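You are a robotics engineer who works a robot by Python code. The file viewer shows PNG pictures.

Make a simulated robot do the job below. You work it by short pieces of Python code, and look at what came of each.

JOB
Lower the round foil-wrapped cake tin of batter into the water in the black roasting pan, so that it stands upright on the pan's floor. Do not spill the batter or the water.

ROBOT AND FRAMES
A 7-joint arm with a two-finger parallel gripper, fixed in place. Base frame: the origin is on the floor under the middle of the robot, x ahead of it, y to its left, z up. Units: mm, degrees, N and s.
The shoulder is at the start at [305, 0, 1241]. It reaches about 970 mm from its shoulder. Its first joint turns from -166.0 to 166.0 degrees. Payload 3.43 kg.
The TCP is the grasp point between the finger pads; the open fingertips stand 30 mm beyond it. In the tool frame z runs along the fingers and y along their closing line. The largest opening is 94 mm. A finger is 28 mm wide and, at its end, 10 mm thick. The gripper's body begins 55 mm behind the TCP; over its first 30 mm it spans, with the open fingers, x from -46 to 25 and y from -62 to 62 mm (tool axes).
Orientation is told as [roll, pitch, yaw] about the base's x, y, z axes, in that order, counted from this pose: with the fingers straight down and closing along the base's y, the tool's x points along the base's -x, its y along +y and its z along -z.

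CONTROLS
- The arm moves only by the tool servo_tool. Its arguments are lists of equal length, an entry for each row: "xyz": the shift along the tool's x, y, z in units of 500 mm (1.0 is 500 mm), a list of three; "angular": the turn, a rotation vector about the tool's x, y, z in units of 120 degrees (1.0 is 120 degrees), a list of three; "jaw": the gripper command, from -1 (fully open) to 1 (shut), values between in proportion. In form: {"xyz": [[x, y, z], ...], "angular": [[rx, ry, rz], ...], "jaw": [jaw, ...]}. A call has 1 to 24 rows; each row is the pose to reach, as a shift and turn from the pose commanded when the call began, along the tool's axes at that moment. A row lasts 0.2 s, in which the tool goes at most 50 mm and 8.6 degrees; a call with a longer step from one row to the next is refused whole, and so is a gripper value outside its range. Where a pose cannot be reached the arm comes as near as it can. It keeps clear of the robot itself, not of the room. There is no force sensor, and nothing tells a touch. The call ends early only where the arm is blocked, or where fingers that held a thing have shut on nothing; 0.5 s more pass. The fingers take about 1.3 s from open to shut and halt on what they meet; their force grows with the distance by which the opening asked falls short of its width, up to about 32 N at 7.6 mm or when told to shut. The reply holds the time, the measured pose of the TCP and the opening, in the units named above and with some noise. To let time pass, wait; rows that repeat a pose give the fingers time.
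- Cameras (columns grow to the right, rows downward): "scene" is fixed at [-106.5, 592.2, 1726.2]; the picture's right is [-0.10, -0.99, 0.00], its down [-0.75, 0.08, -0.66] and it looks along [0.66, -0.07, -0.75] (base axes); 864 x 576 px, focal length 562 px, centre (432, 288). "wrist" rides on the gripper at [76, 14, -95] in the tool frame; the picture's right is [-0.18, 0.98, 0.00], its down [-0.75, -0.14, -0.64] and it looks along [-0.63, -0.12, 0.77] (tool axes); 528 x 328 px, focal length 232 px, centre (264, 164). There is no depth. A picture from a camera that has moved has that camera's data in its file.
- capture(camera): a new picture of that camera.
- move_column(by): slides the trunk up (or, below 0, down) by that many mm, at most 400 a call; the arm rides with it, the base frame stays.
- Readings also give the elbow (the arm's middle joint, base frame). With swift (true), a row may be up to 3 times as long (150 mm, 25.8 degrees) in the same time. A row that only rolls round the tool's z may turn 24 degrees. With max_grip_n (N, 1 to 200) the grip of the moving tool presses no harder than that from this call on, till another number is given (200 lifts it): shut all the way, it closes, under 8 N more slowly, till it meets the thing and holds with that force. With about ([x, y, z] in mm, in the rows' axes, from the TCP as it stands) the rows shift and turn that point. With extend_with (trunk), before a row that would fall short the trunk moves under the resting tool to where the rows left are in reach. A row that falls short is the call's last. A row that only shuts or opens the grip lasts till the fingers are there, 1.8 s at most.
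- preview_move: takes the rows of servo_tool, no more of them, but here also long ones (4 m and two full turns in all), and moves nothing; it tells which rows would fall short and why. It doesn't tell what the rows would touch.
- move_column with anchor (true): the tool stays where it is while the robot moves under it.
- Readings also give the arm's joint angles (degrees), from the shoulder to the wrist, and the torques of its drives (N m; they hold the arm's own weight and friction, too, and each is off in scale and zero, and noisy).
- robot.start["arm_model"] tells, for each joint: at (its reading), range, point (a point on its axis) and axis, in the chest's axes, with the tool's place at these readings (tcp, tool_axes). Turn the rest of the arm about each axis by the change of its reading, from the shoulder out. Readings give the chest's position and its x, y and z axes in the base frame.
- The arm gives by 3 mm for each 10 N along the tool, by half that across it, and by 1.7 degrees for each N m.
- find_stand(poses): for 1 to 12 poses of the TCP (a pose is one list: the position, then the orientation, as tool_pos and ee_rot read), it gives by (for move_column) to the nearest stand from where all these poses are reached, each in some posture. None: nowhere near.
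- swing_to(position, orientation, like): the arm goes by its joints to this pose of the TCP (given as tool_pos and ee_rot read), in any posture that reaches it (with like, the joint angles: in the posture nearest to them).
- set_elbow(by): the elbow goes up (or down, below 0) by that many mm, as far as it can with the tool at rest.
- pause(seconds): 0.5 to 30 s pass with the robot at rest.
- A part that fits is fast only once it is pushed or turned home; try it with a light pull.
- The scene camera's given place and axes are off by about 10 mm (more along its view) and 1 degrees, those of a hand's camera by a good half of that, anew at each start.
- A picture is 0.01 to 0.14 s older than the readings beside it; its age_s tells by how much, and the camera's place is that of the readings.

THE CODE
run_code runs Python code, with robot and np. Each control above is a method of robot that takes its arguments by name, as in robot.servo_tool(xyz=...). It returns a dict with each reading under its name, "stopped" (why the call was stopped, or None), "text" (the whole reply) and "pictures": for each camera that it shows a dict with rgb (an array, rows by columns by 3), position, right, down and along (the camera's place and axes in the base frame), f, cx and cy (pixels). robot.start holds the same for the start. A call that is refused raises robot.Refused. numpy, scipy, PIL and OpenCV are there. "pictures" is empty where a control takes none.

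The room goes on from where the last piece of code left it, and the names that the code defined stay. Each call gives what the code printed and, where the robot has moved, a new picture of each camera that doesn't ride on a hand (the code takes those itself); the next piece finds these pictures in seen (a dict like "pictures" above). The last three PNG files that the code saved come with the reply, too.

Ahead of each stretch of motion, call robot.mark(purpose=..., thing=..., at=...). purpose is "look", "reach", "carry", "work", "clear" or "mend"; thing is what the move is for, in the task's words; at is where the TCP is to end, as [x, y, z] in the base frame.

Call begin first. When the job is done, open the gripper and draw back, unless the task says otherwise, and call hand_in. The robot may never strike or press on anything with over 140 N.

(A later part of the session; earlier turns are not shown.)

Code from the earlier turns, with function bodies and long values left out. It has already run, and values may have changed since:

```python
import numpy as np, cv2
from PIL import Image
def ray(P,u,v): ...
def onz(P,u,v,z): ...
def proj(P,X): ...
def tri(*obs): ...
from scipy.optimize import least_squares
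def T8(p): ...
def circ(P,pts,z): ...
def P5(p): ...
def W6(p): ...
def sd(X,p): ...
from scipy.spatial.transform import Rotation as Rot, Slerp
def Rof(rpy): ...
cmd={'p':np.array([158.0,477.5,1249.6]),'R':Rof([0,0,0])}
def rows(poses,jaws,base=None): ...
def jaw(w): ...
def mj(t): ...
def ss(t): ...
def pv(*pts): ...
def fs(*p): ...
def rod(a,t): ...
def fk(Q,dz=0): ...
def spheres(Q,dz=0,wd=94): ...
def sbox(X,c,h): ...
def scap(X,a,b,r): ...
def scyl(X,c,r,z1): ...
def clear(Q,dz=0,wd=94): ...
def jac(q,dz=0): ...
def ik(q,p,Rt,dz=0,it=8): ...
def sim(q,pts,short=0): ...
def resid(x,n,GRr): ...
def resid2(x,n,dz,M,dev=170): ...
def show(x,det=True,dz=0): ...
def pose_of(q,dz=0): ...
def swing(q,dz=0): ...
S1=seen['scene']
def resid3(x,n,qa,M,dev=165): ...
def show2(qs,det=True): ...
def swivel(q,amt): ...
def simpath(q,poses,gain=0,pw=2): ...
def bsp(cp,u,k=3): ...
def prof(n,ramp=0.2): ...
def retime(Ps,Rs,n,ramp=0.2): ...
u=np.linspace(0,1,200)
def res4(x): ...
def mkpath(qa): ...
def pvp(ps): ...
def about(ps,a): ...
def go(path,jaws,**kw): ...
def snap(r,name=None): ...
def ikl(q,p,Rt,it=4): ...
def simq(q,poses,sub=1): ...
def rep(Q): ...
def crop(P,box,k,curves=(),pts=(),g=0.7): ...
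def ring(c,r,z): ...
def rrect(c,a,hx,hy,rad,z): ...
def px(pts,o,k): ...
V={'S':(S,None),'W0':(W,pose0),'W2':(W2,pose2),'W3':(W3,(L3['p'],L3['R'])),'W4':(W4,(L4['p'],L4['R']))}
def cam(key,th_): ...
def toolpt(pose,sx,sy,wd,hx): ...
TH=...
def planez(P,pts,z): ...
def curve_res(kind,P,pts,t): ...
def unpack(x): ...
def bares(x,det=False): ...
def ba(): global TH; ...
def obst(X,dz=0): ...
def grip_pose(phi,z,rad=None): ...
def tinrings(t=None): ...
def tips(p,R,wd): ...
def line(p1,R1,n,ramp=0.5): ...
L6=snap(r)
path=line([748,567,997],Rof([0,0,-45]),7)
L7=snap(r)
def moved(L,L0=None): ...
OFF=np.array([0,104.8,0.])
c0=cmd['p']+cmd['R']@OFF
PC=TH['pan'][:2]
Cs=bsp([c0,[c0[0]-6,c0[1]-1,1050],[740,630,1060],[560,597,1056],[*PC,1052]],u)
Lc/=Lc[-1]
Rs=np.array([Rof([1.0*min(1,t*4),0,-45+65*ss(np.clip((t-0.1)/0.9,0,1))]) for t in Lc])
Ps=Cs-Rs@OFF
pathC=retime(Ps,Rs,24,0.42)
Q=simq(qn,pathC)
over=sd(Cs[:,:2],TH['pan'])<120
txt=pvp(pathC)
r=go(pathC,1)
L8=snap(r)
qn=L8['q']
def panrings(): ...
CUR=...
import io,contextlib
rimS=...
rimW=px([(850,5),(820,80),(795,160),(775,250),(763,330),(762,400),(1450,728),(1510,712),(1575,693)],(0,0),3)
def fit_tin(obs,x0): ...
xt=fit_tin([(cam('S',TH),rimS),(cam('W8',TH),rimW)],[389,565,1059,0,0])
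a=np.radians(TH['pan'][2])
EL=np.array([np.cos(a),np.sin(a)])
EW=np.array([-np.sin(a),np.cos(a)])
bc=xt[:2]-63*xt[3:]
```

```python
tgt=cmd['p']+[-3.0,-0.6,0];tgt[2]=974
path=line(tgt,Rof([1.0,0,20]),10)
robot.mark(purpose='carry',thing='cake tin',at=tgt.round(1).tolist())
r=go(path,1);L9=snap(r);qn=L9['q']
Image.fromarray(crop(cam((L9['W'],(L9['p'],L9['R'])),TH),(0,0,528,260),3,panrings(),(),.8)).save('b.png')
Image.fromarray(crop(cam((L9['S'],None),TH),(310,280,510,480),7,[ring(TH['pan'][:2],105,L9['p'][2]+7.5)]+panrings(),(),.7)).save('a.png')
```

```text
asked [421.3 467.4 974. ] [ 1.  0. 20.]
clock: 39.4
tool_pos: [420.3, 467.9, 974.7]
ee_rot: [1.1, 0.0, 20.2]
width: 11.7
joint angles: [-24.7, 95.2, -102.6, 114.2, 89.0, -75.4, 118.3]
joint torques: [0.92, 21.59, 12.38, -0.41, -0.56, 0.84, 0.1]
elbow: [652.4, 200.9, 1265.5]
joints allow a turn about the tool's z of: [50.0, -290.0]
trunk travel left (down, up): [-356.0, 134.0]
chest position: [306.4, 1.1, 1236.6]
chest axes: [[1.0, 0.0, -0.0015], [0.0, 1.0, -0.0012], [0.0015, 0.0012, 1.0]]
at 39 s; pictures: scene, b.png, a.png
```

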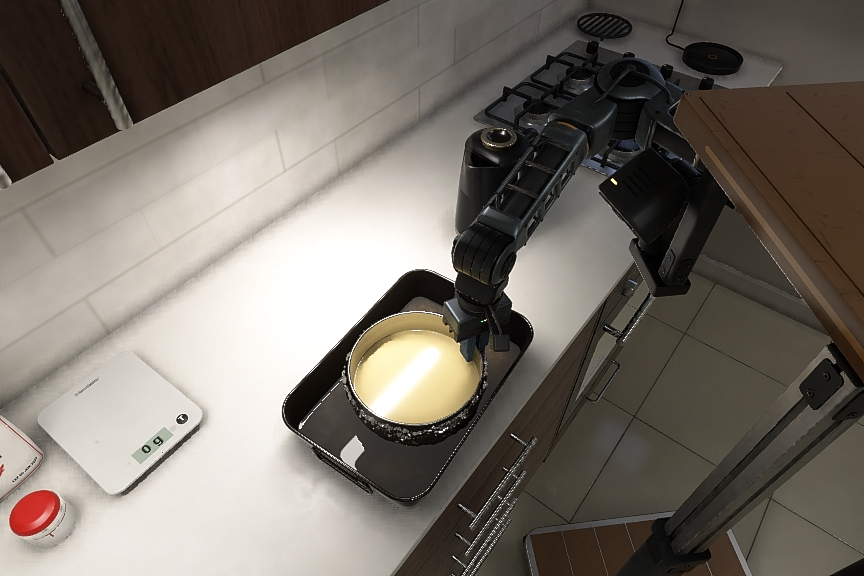

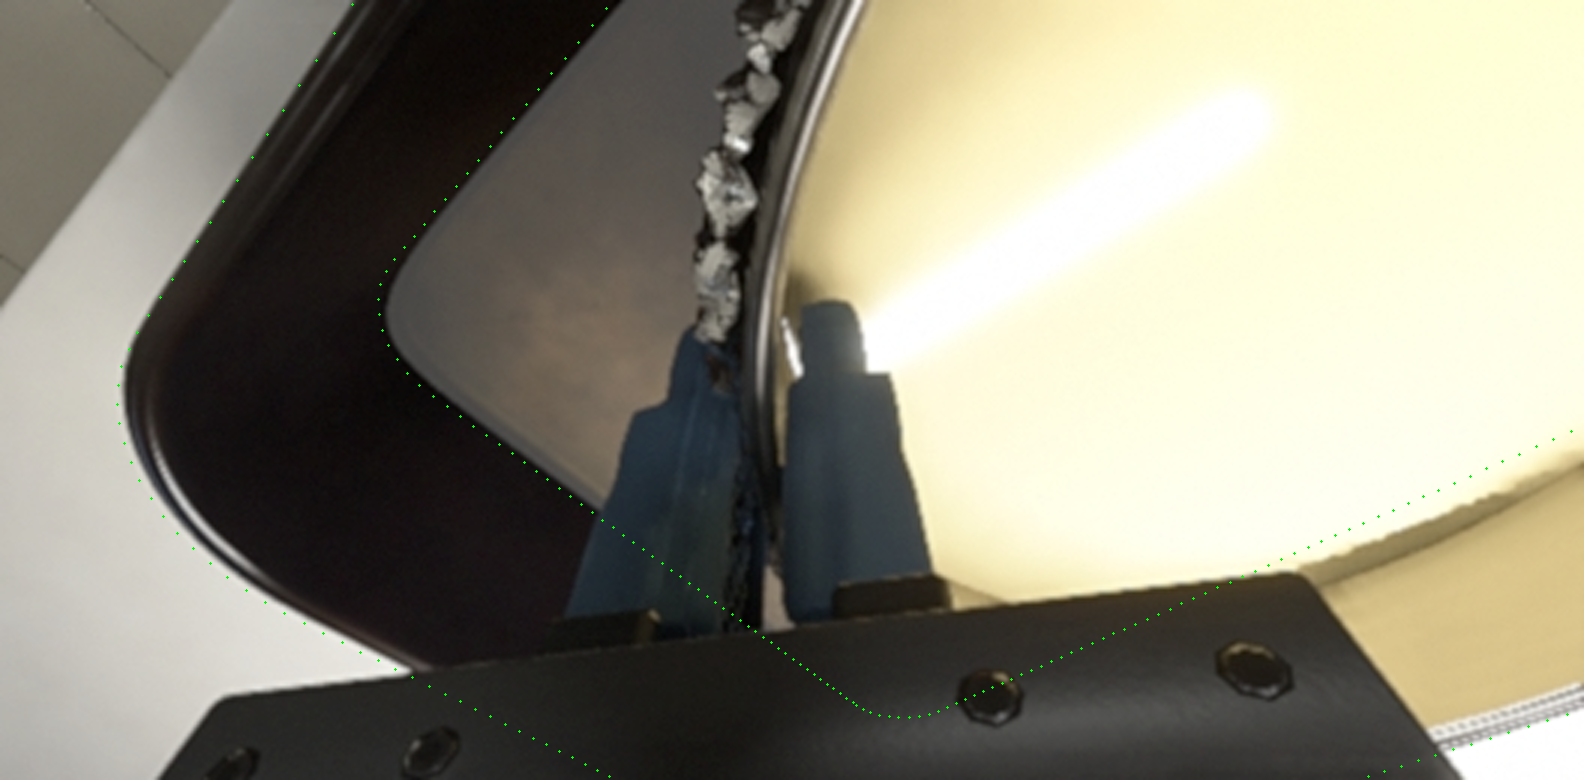

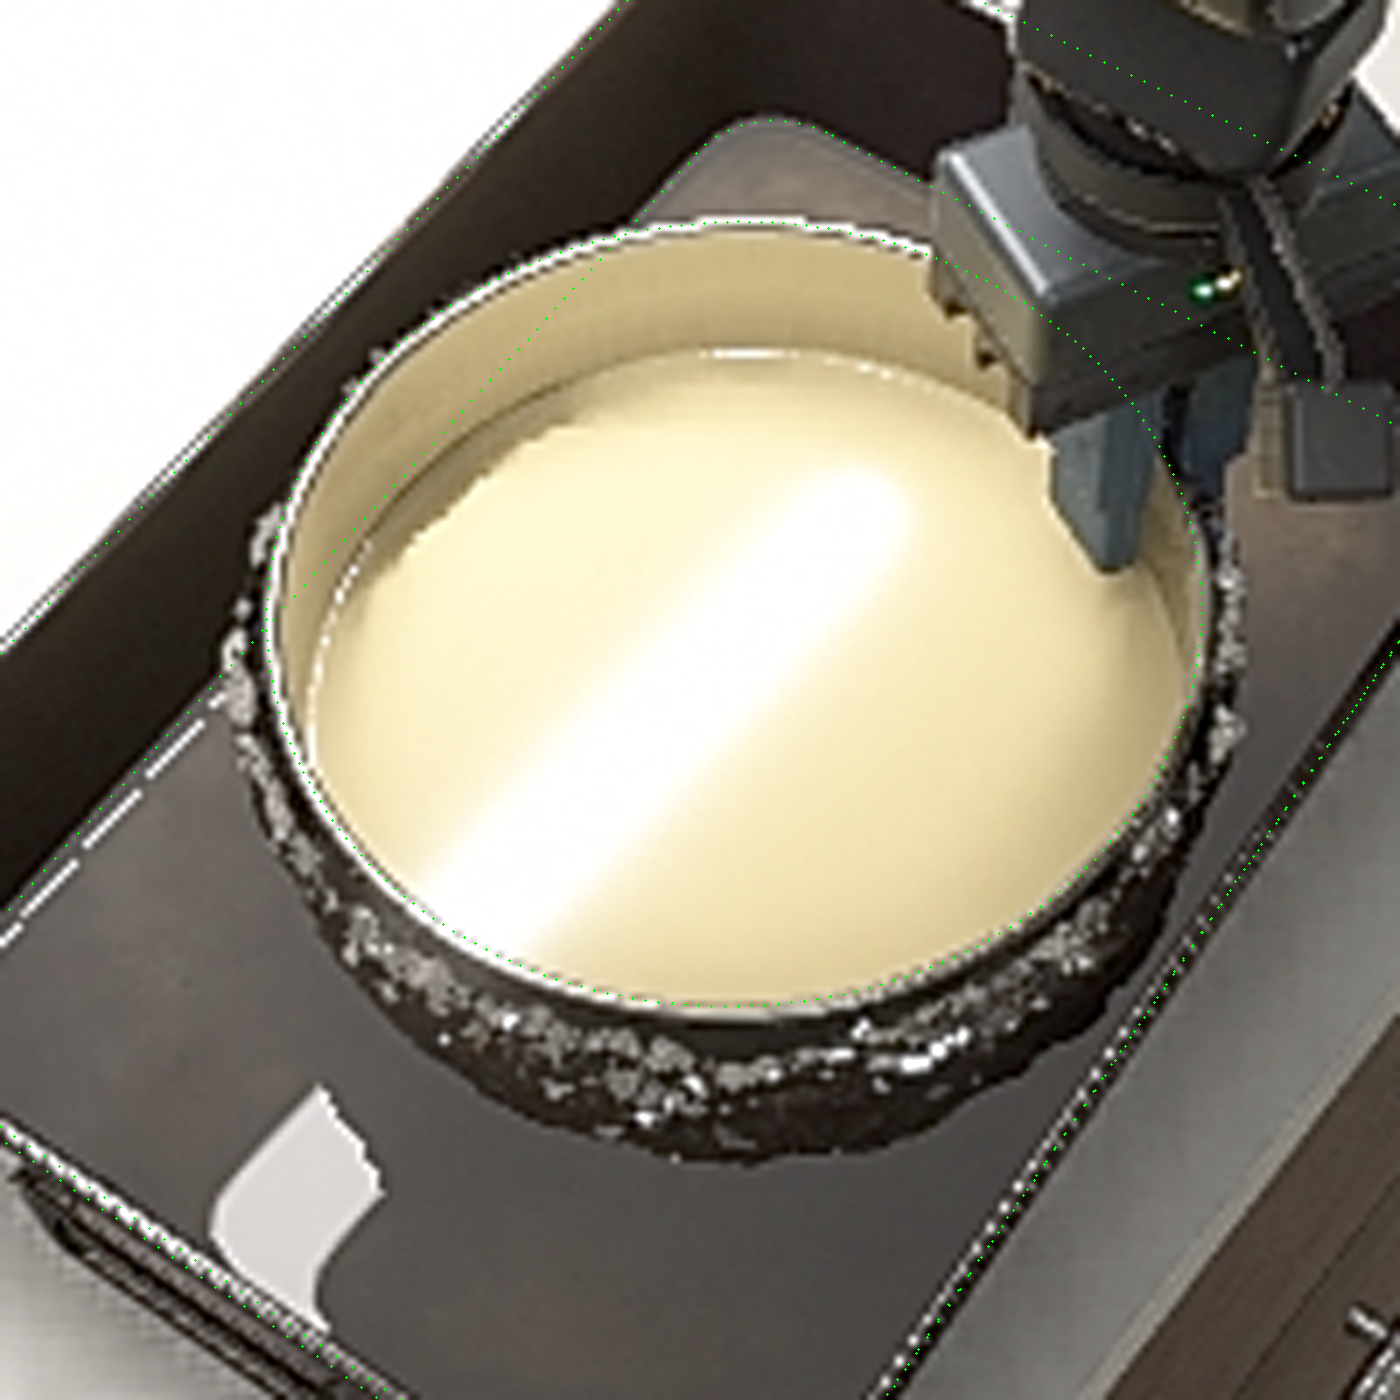

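```python
tgt=cmd['p']+[0.7,0.2,0];tgt[2]=958.5
path=line(tgt,Rof([0.4,0,20]),8)
robot.mark(purpose='carry',thing='cake tin',at=tgt.round(1).tolist())
r=go(path,1);L10=snap(r);qn=L10['q']
Image.fromarray(np.vstack([L9['W']['rgb'][:260],L10['W']['rgb'][:260]])).resize((1320,1300),Image.BICUBIC).save('b.png')
Image.fromarray(crop(cam((L10['S'],None),TH),(270,250,550,520),5,[ring(TH['pan'][:2],105,L10['p'][2]+7.5)]+panrings(),(),.7)).save('a.png')
```

```text
asked [422.  467.6 958.5] [ 0.4  0.  20. ]
clock: 41.4
tool_pos: [422.8, 468.1, 961.3]
ee_rot: [1.4, -0.2, 20.1]
width: 11.5
joint angles: [-24.8, 93.8, -103.8, 113.9, 87.0, -74.7, 118.5]
joint torques: [1.31, 20.59, 10.18, 0.34, -0.19, 0.28, 0.16]
elbow: [654.0, 202.9, 1255.2]
joints allow a turn about the tool's z of: [50.0, -290.0]
trunk travel left (down, up): [-356.0, 134.0]
chest position: [306.4, 0.8, 1236.8]
chest axes: [[1.0, 0.0, -0.0014], [0.0, 1.0, -0.001], [0.0014, 0.001, 1.0]]
at 41 s; pictures: scene, b.png, a.png
```

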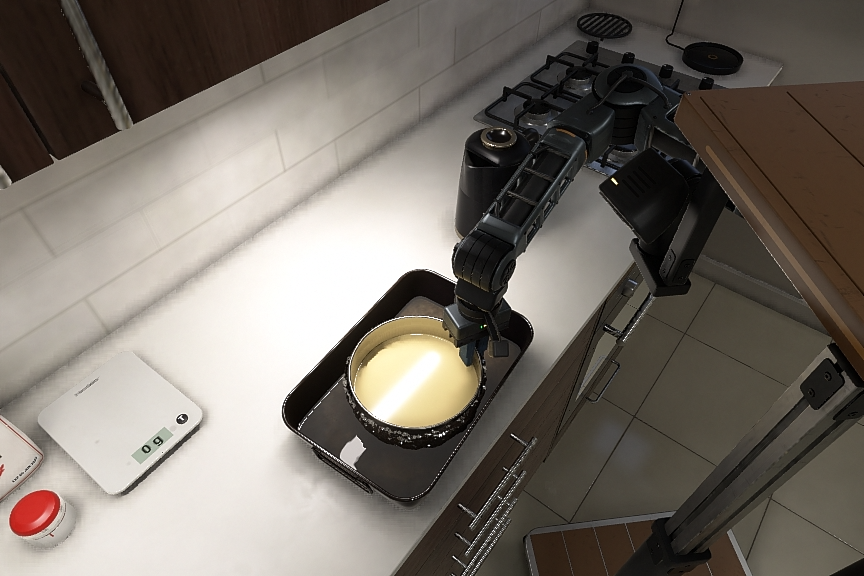

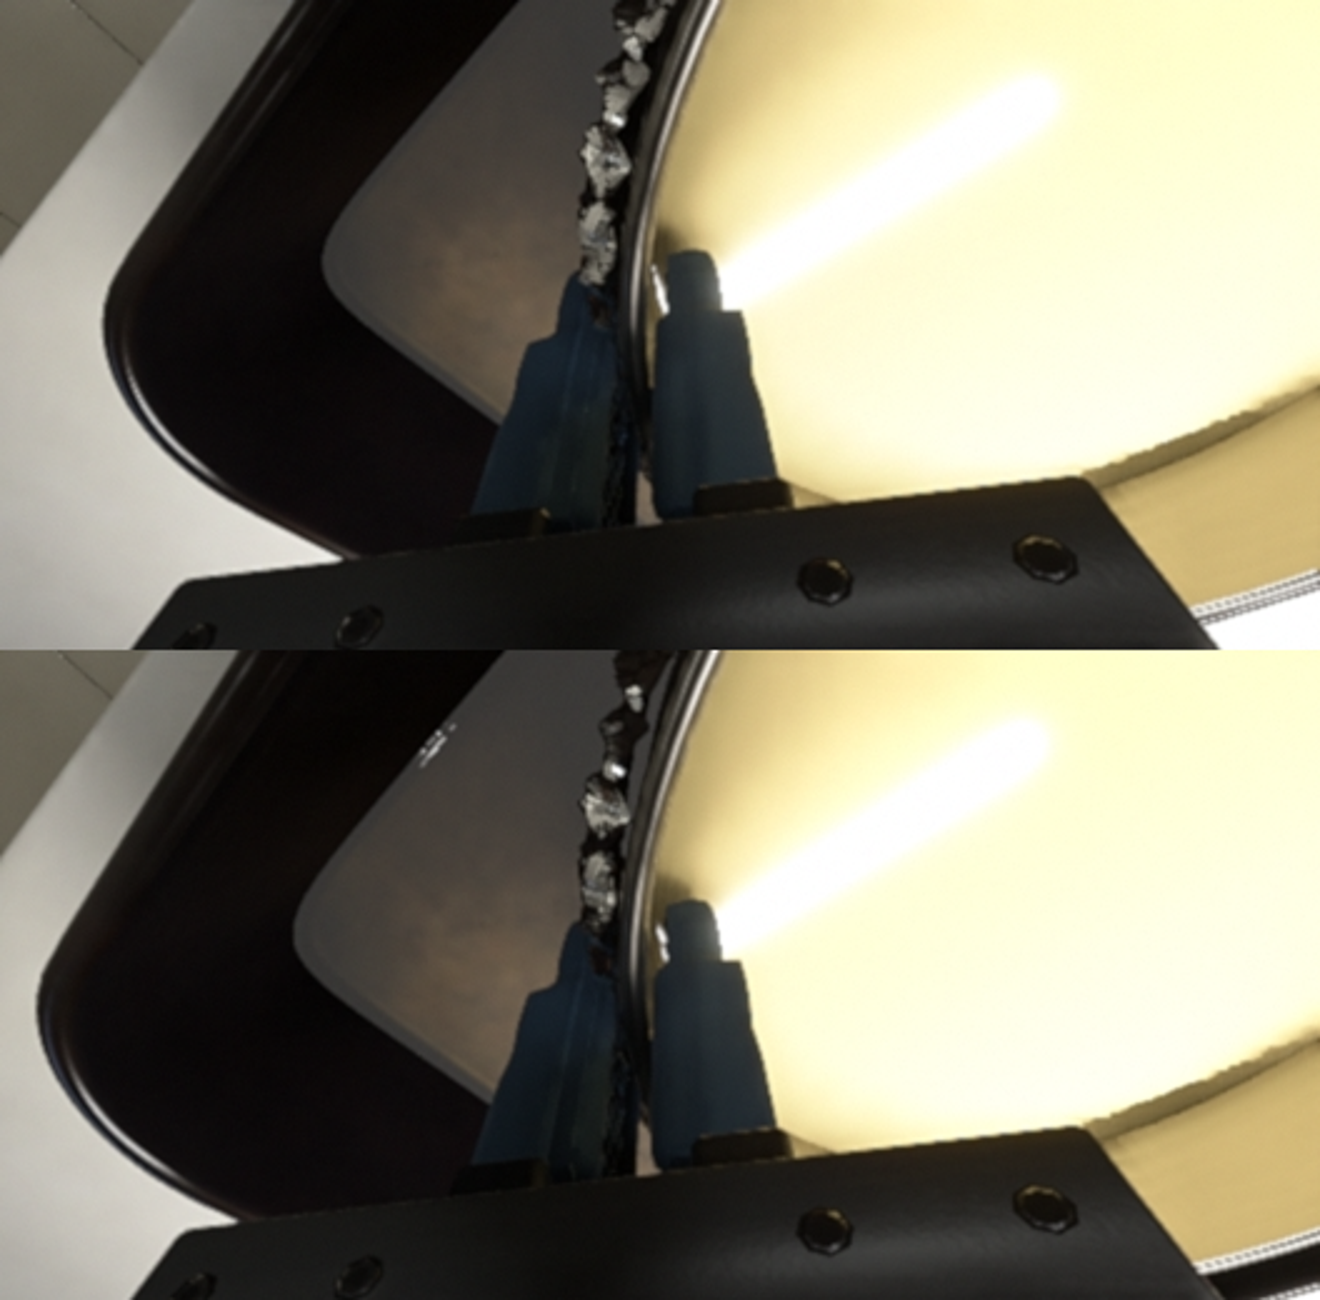

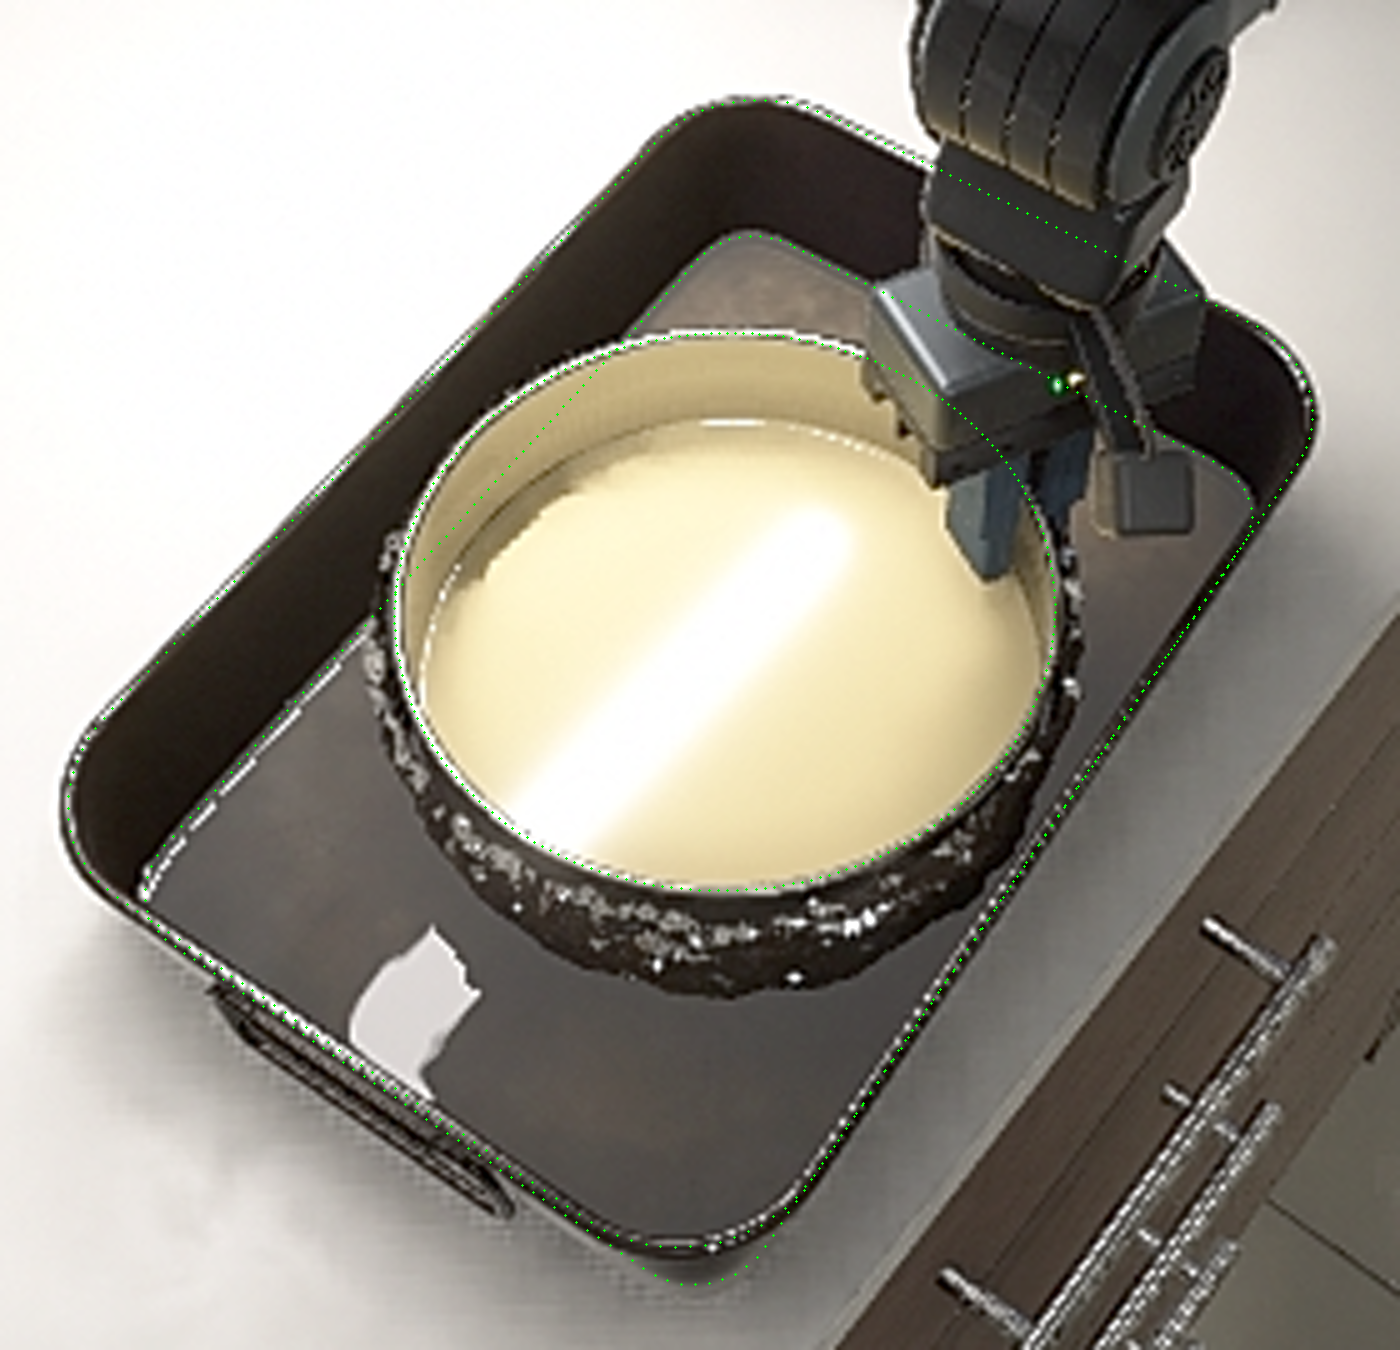

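```python
p0=cmd['p'].copy()
Ps=bsp([p0+[0,0,1],p0+[0,0,60],p0+[0,0,115],p0+[45,-35,150]],u);Rs=Slerp([0,1],Rot.from_matrix([cmd['R'],Rof([0,0,20])]))(u).as_matrix()
up=retime(Ps,Rs,9,0.5);path=[(p0,cmd['R'])]+up
Q=simq(qn,up);rep(Q[len(Q)//2:]);txt=pvp(path);print(txt);assert txt.startswith('every')
robot.mark(purpose='clear',thing='cake tin',at=up[-1][0].round(1).tolist())
r=go(path,[jaw(38)]+[jaw(38) if p[2]<1020 else -1 for p,_ in up]);L11=snap(r,'b.png');qn=L11['q']
Image.fromarray(crop(cam((L11['S'],None),TH),(270,250,550,520),5,[ring(TH['pan'][:2],105,968.5)],(),.7)).save('a.png')
d=np.abs(L11['S']['rgb'].astype(int)-S1['rgb'].astype(int)).max(2);Image.fromarray(np.clip(d*3,0,255).astype('uint8')).save('diff.png')
```

```text
rows needed 3.4 max step 0.59
   [-15. 105. -90. 117. 103. -84. 111.] el [ 671.  139. 1343.] {'brk': (44, 'fa'), 'pan': (35, 'h')}
every row is in reach
asked [ 467.   432.6 1108.5] [ 0.  0. 20.]
clock: 44.5
tool_pos: [465.8, 433.1, 1108.5]
ee_rot: [0.2, 0.0, 20.2]
width: 94.0
joint angles: [-15.1, 104.4, -89.1, 116.7, 103.3, -84.2, 111.0]
joint torques: [0.73, 18.71, 8.78, -2.21, -0.16, 0.02, 0.15]
elbow: [672.3, 140.7, 1340.9]
joints allow a turn about the tool's z of: [60.0, -280.0]
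trunk travel left (down, up): [-356.0, 134.0]
chest position: [307.7, 1.8, 1239.1]
chest axes: [[1.0, 0.0, -0.0015], [0.0, 1.0, -0.0009], [0.0015, 0.0009, 1.0]]
at 45 s; pictures: scene, b.png, a.png, diff.png
```

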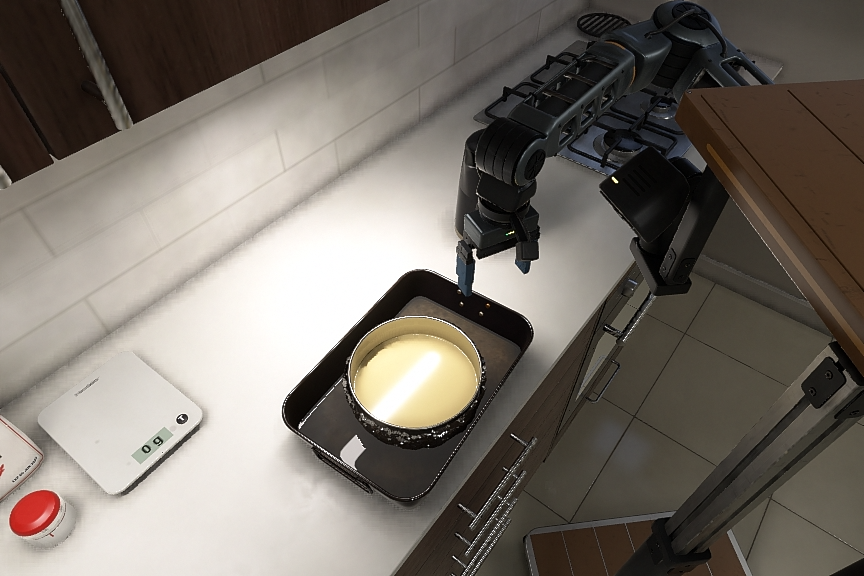

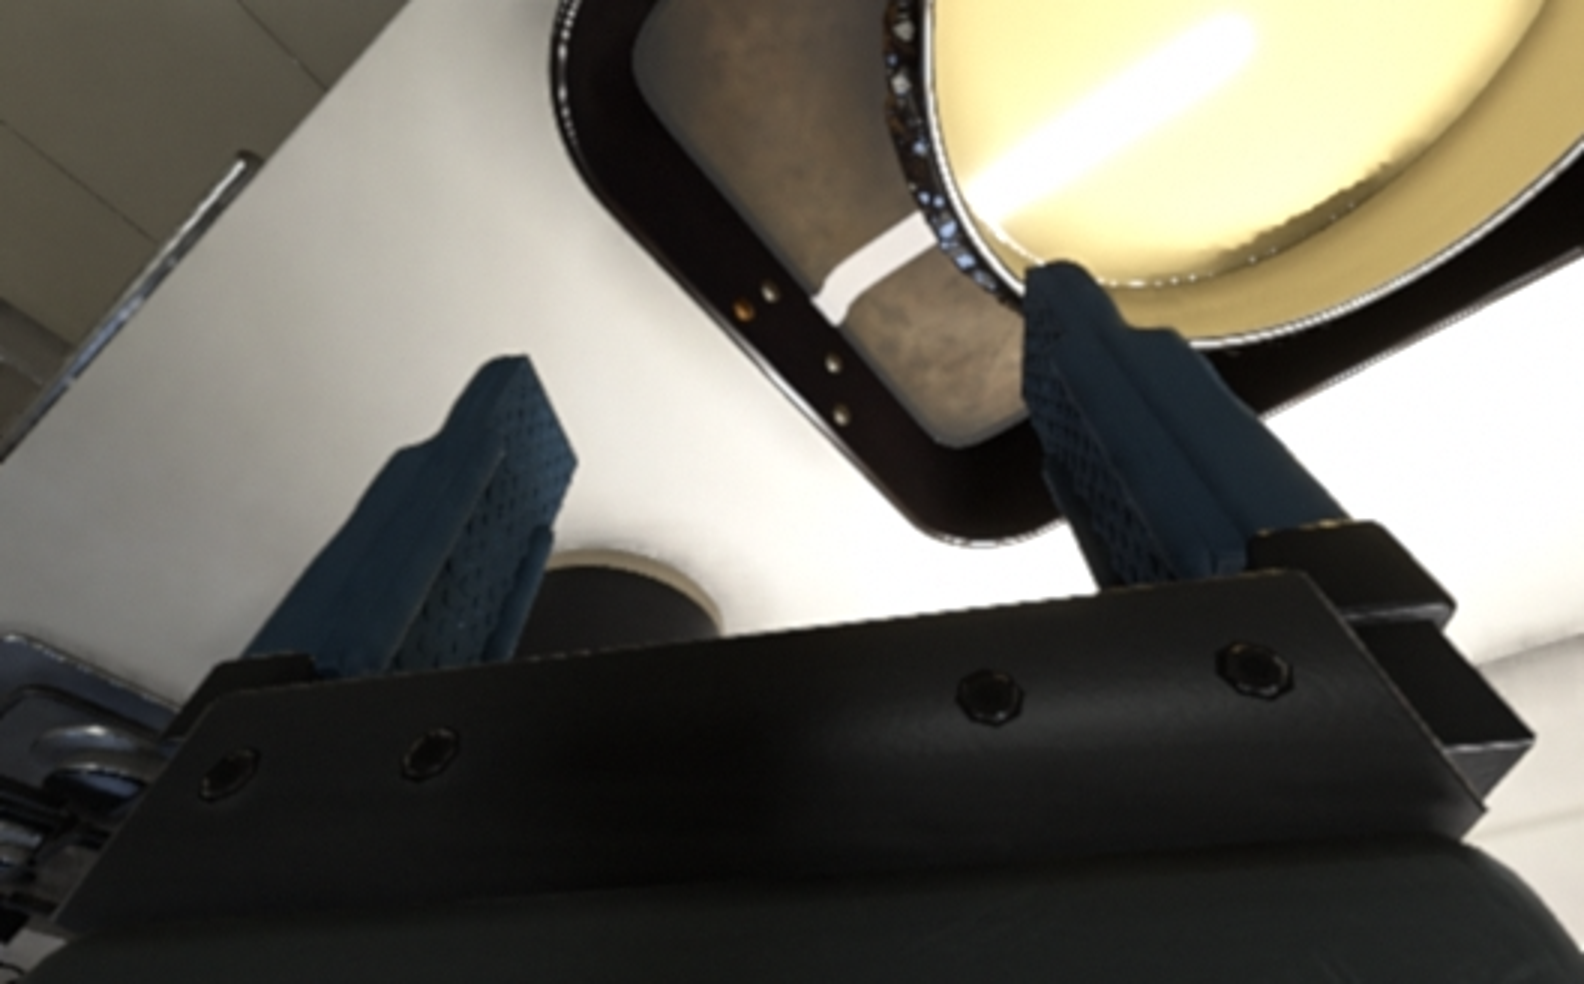

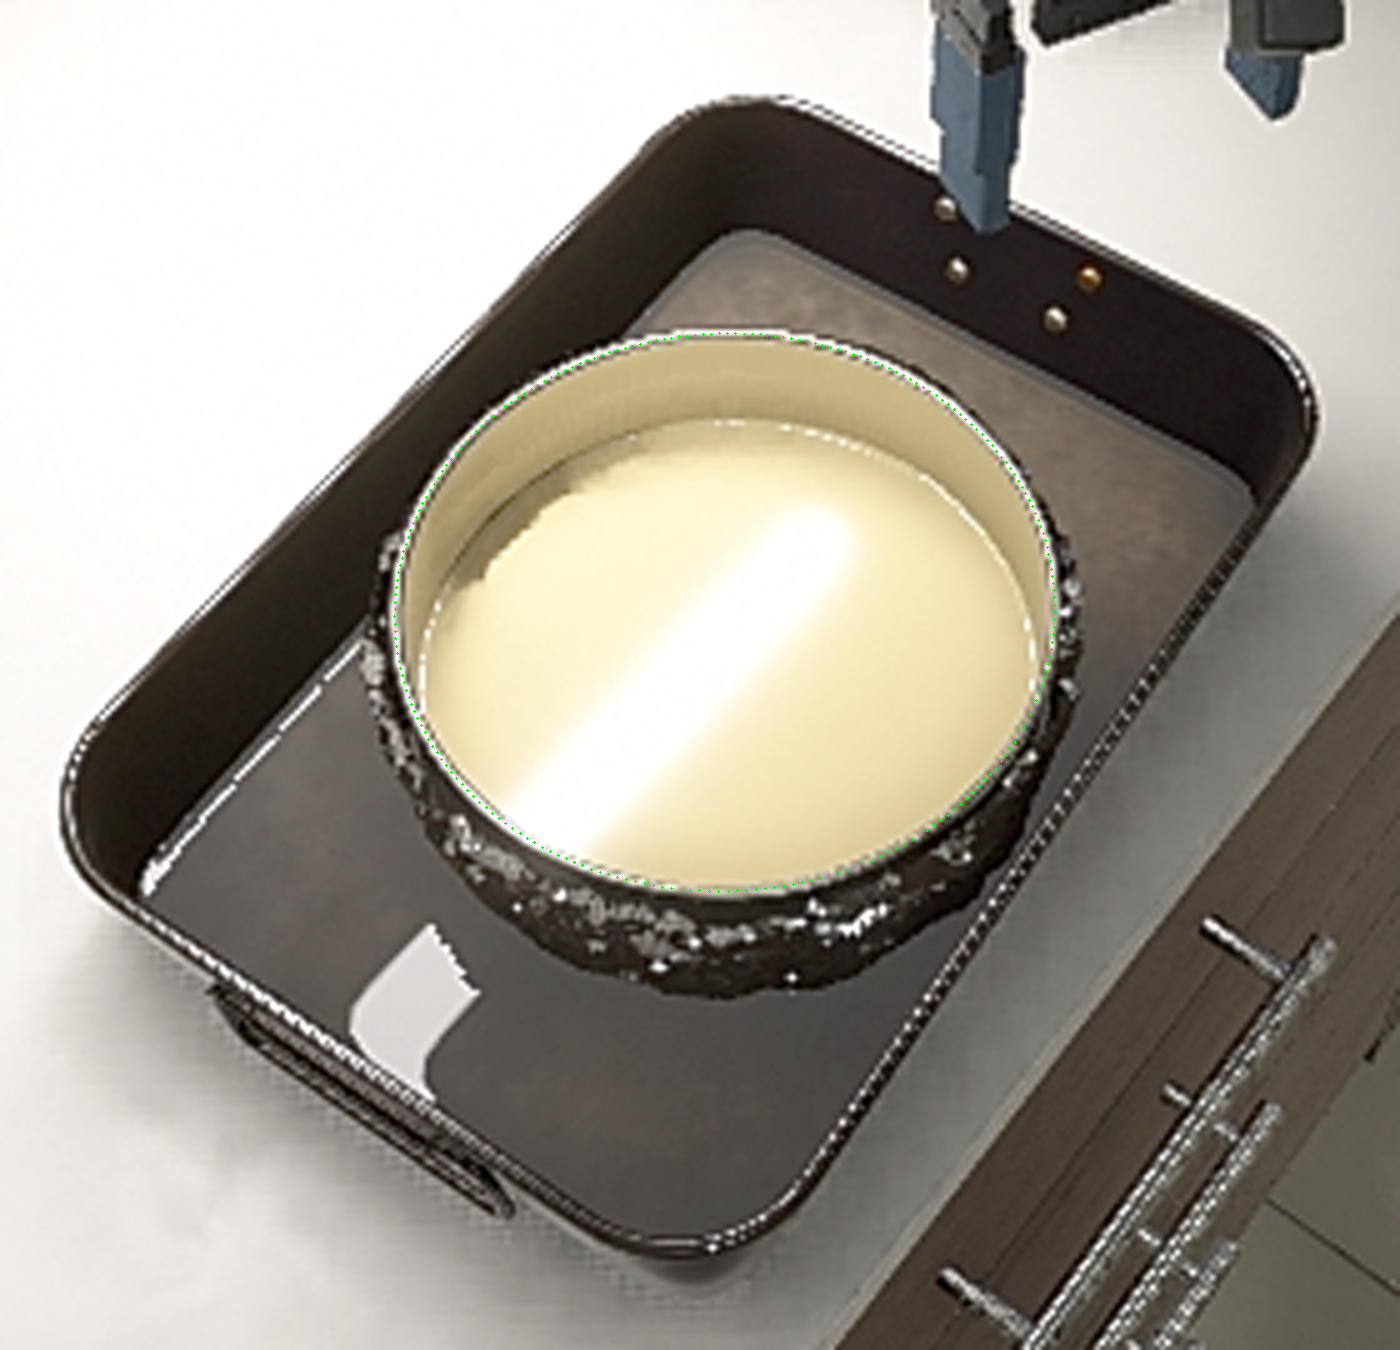

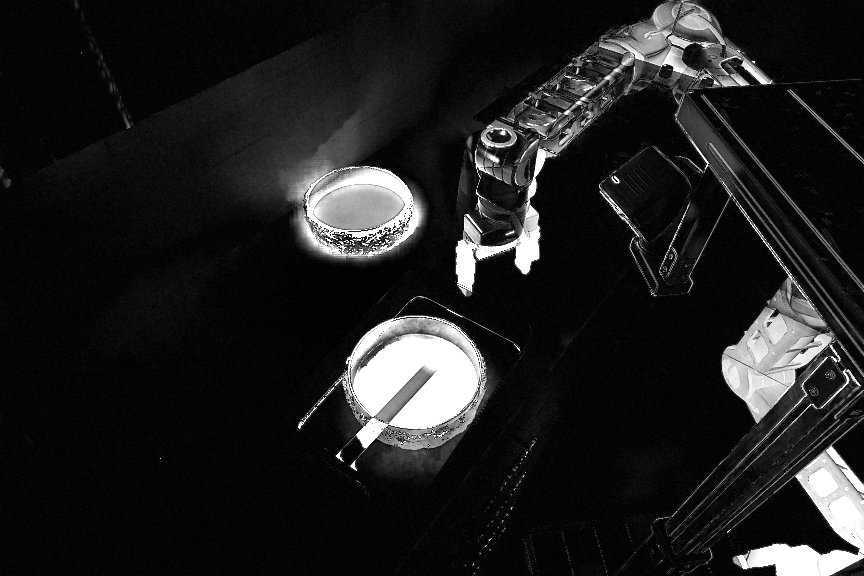

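```python
rS=px([(395,605),(408,525),(455,440),(530,378),(620,343),(720,332),(820,341),(905,377),(985,445),(1035,520),(1056,610),(1040,700),(995,775),(910,848),(820,884),(725,894),(630,880),(540,842),(465,778),(412,690)],(270,250),5)
rW=px([(928,10),(928,70),(938,145),(962,215),(1010,280),(1220,345),(1290,332),(1360,302),(1440,259),(1520,203),(1575,155)],(0,0),3)
x=fit_tin([(cam('S',TH),rS),(cam((L11['W'],(L11['p'],L11['R'])),TH),rW)],[388,565,968,0,0])
print('off centre',((x[:2]-TH['pan'][:2])@EL).round(1),((x[:2]-TH['pan'][:2])@EW).round(1),'rise over counter stand',(x[2]-TH['rim'][1]).round(1))
```

```text
rim centre [388.2 565.4 968.5] tilt [-1.2 -1.4] rms 0.56 sd [0.674 0.433 1.172 0.009 0.009]
off centre 0.1 0.0 rise over counter stand 3.4
at 45 s; pictures: none, as the robot has not moved
```

```python
from scipy.ndimage import map_coordinates,gaussian_filter1d
def avg(camn,n=6):
    ps=[robot.capture(camera=camn)['pictures'][camn] for _ in range(n)];P=dict(ps[0]);P['rgb']=np.mean([p['rgb'] for p in ps],0)
    for k in('position','right','down','along'):P[k]=np.mean([p[k] for p in ps],0)
    return P
Sf=avg('scene');Wf=avg('wrist');CS=cam((Sf,None),TH);CW=cam((Wf,(L11['p'],L11['R'])),TH)
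def unwrap(P,c,rad,z0,z1,a0,a1):
    A,Z=np.meshgrid(np.radians(np.linspace(a1,a0,1200)),np.arange(z1,z0,-0.25))
    X=np.c_[c[0]+rad*np.cos(A.ravel()),c[1]+rad*np.sin(A.ravel()),Z.ravel()];uv=proj(P,X)
    im=np.stack([map_coordinates(P['rgb'][...,k].astype(float),[uv[:,1],uv[:,0]],order=1) for k in range(3)],-1).reshape(*A.shape,3).astype('uint8').copy()
    for dz in(8,8+43.7):im[int(dz*4),::6]=(255,0,0)
    for a_ in range(int(a0),int(a1),20):cv2.putText(im,str(a_),(int((a1-a_)/(a1-a0)*1200),120),0,0.5,(0,0,255),1)
    return im
zr=TH['rim'][1]
ims=[unwrap(cam('S',TH),TH['c'],103.3,zr-55,zr+8,-80,140),unwrap(cam('W5',TH),TH['c'],103.3,zr-55,zr+8,-140,80),unwrap(CS,x[:2],103.3,x[2]-55,x[2]+8,-80,140),unwrap(CW,x[:2],103.3,x[2]-55,x[2]+8,-80,140)]
Image.fromarray(np.vstack(ims)).save('u.png')
Image.fromarray(np.hstack([crop(L['W'],(448,130,528,260),5,g=1) for L in(L6,L7,L9,L10)])).save('v.png')
C6=cam((L6['W'],(L6['p'],L6['R'])),TH)
for rg in tinrings()[:2]:
    uv=proj(C6,rg);i=np.argmin(np.abs(uv[:,0]-524)+1000*(uv[:,1]<120));print(uv[i].round(1),((rg[i]-L6['p'])@L6['R']).round(),'v per mm z',[round(float(np.interp(524,*[a[np.argsort(proj(C6,rg+[0,0,dz])[(i+np.arange(-8,9))%240,0])] for a in proj(C6,rg+[0,0,dz])[(i+np.arange(-8,9))%240].T])),2) for dz in(0,-1)])
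```

```text
[522.3 241.4] [-95. 155.  -7.] v per mm z [240.92, 239.16]
[523.6 167.2] [-73. 180.  37.] v per mm z [166.96, 165.39]
at 45 s; pictures: u.png, v.png
```

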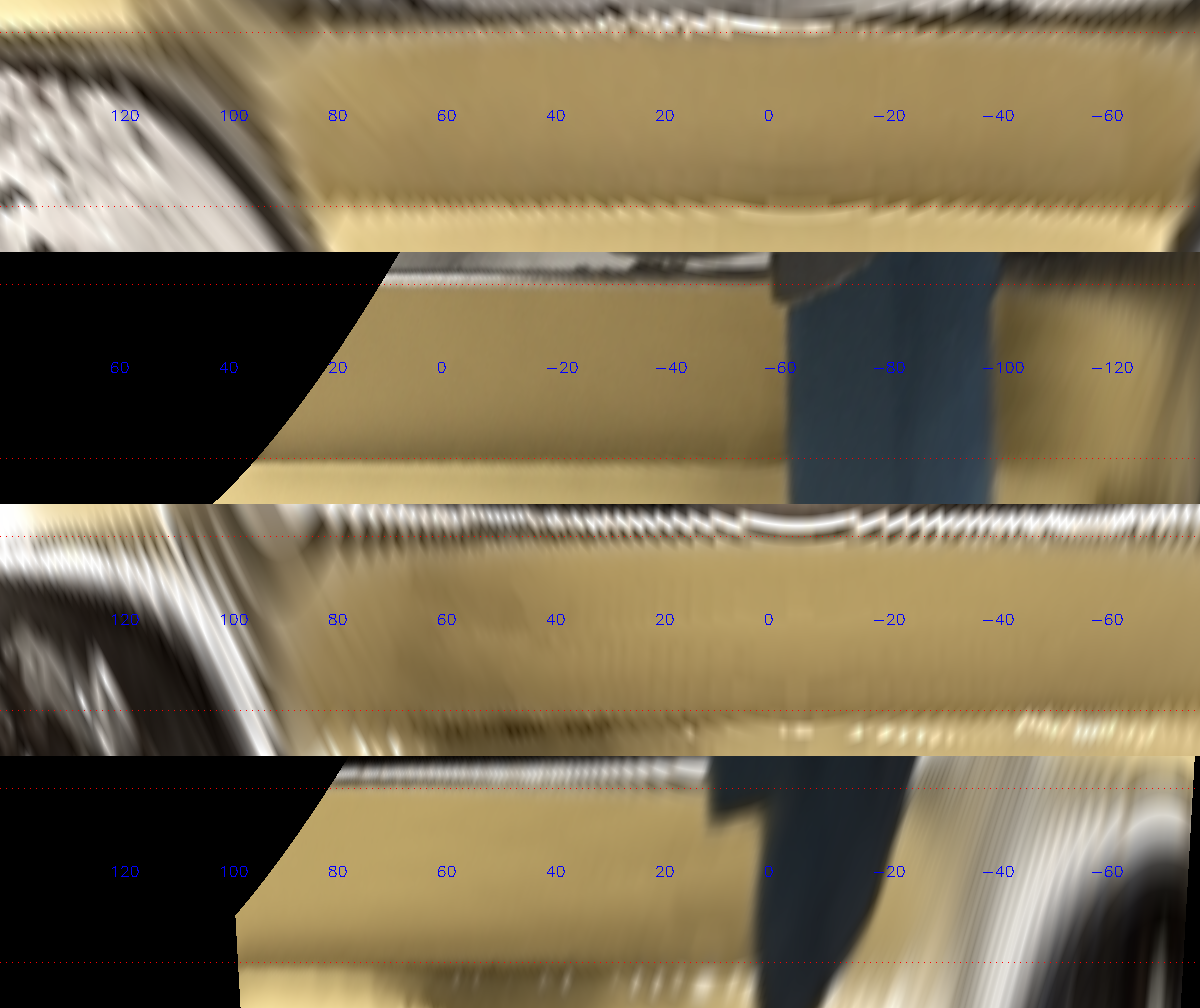

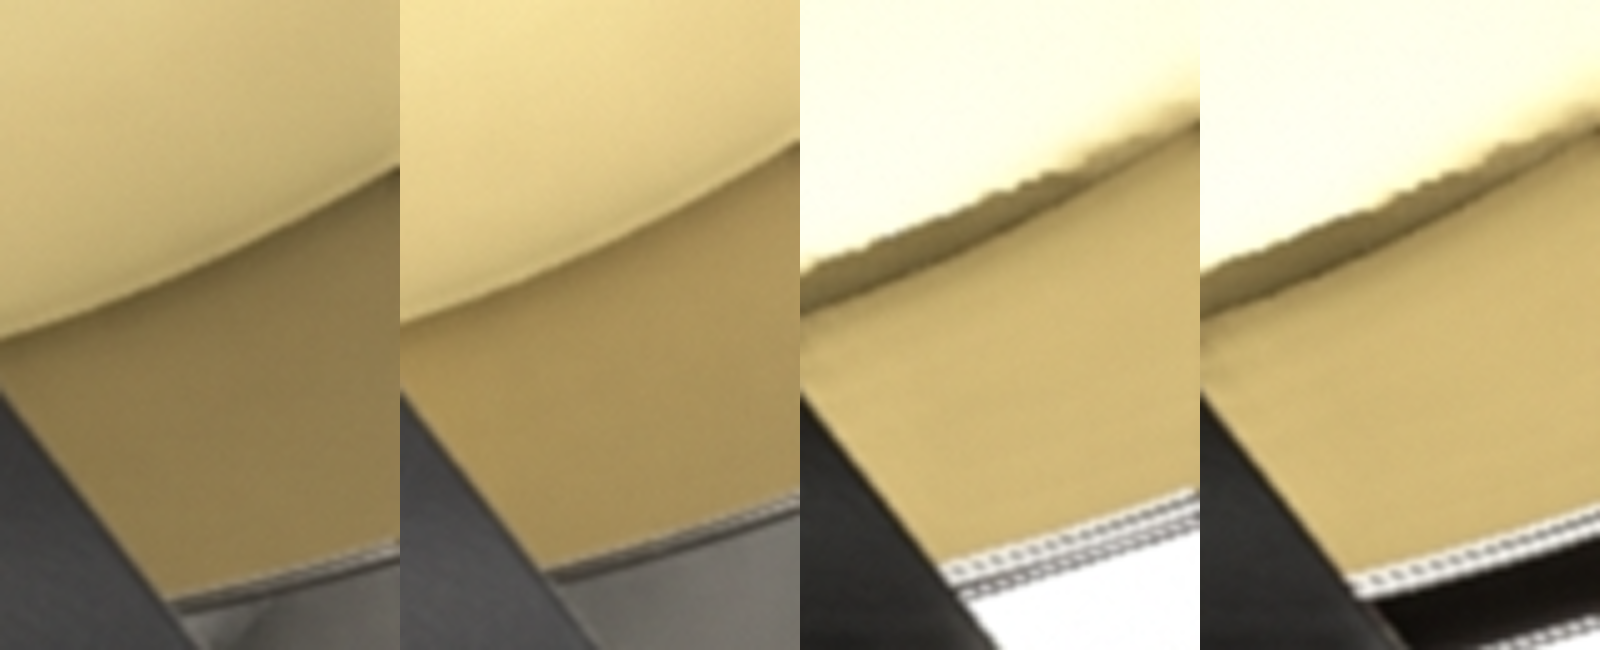

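Request:
hand_in()

```text
Handed in.
```

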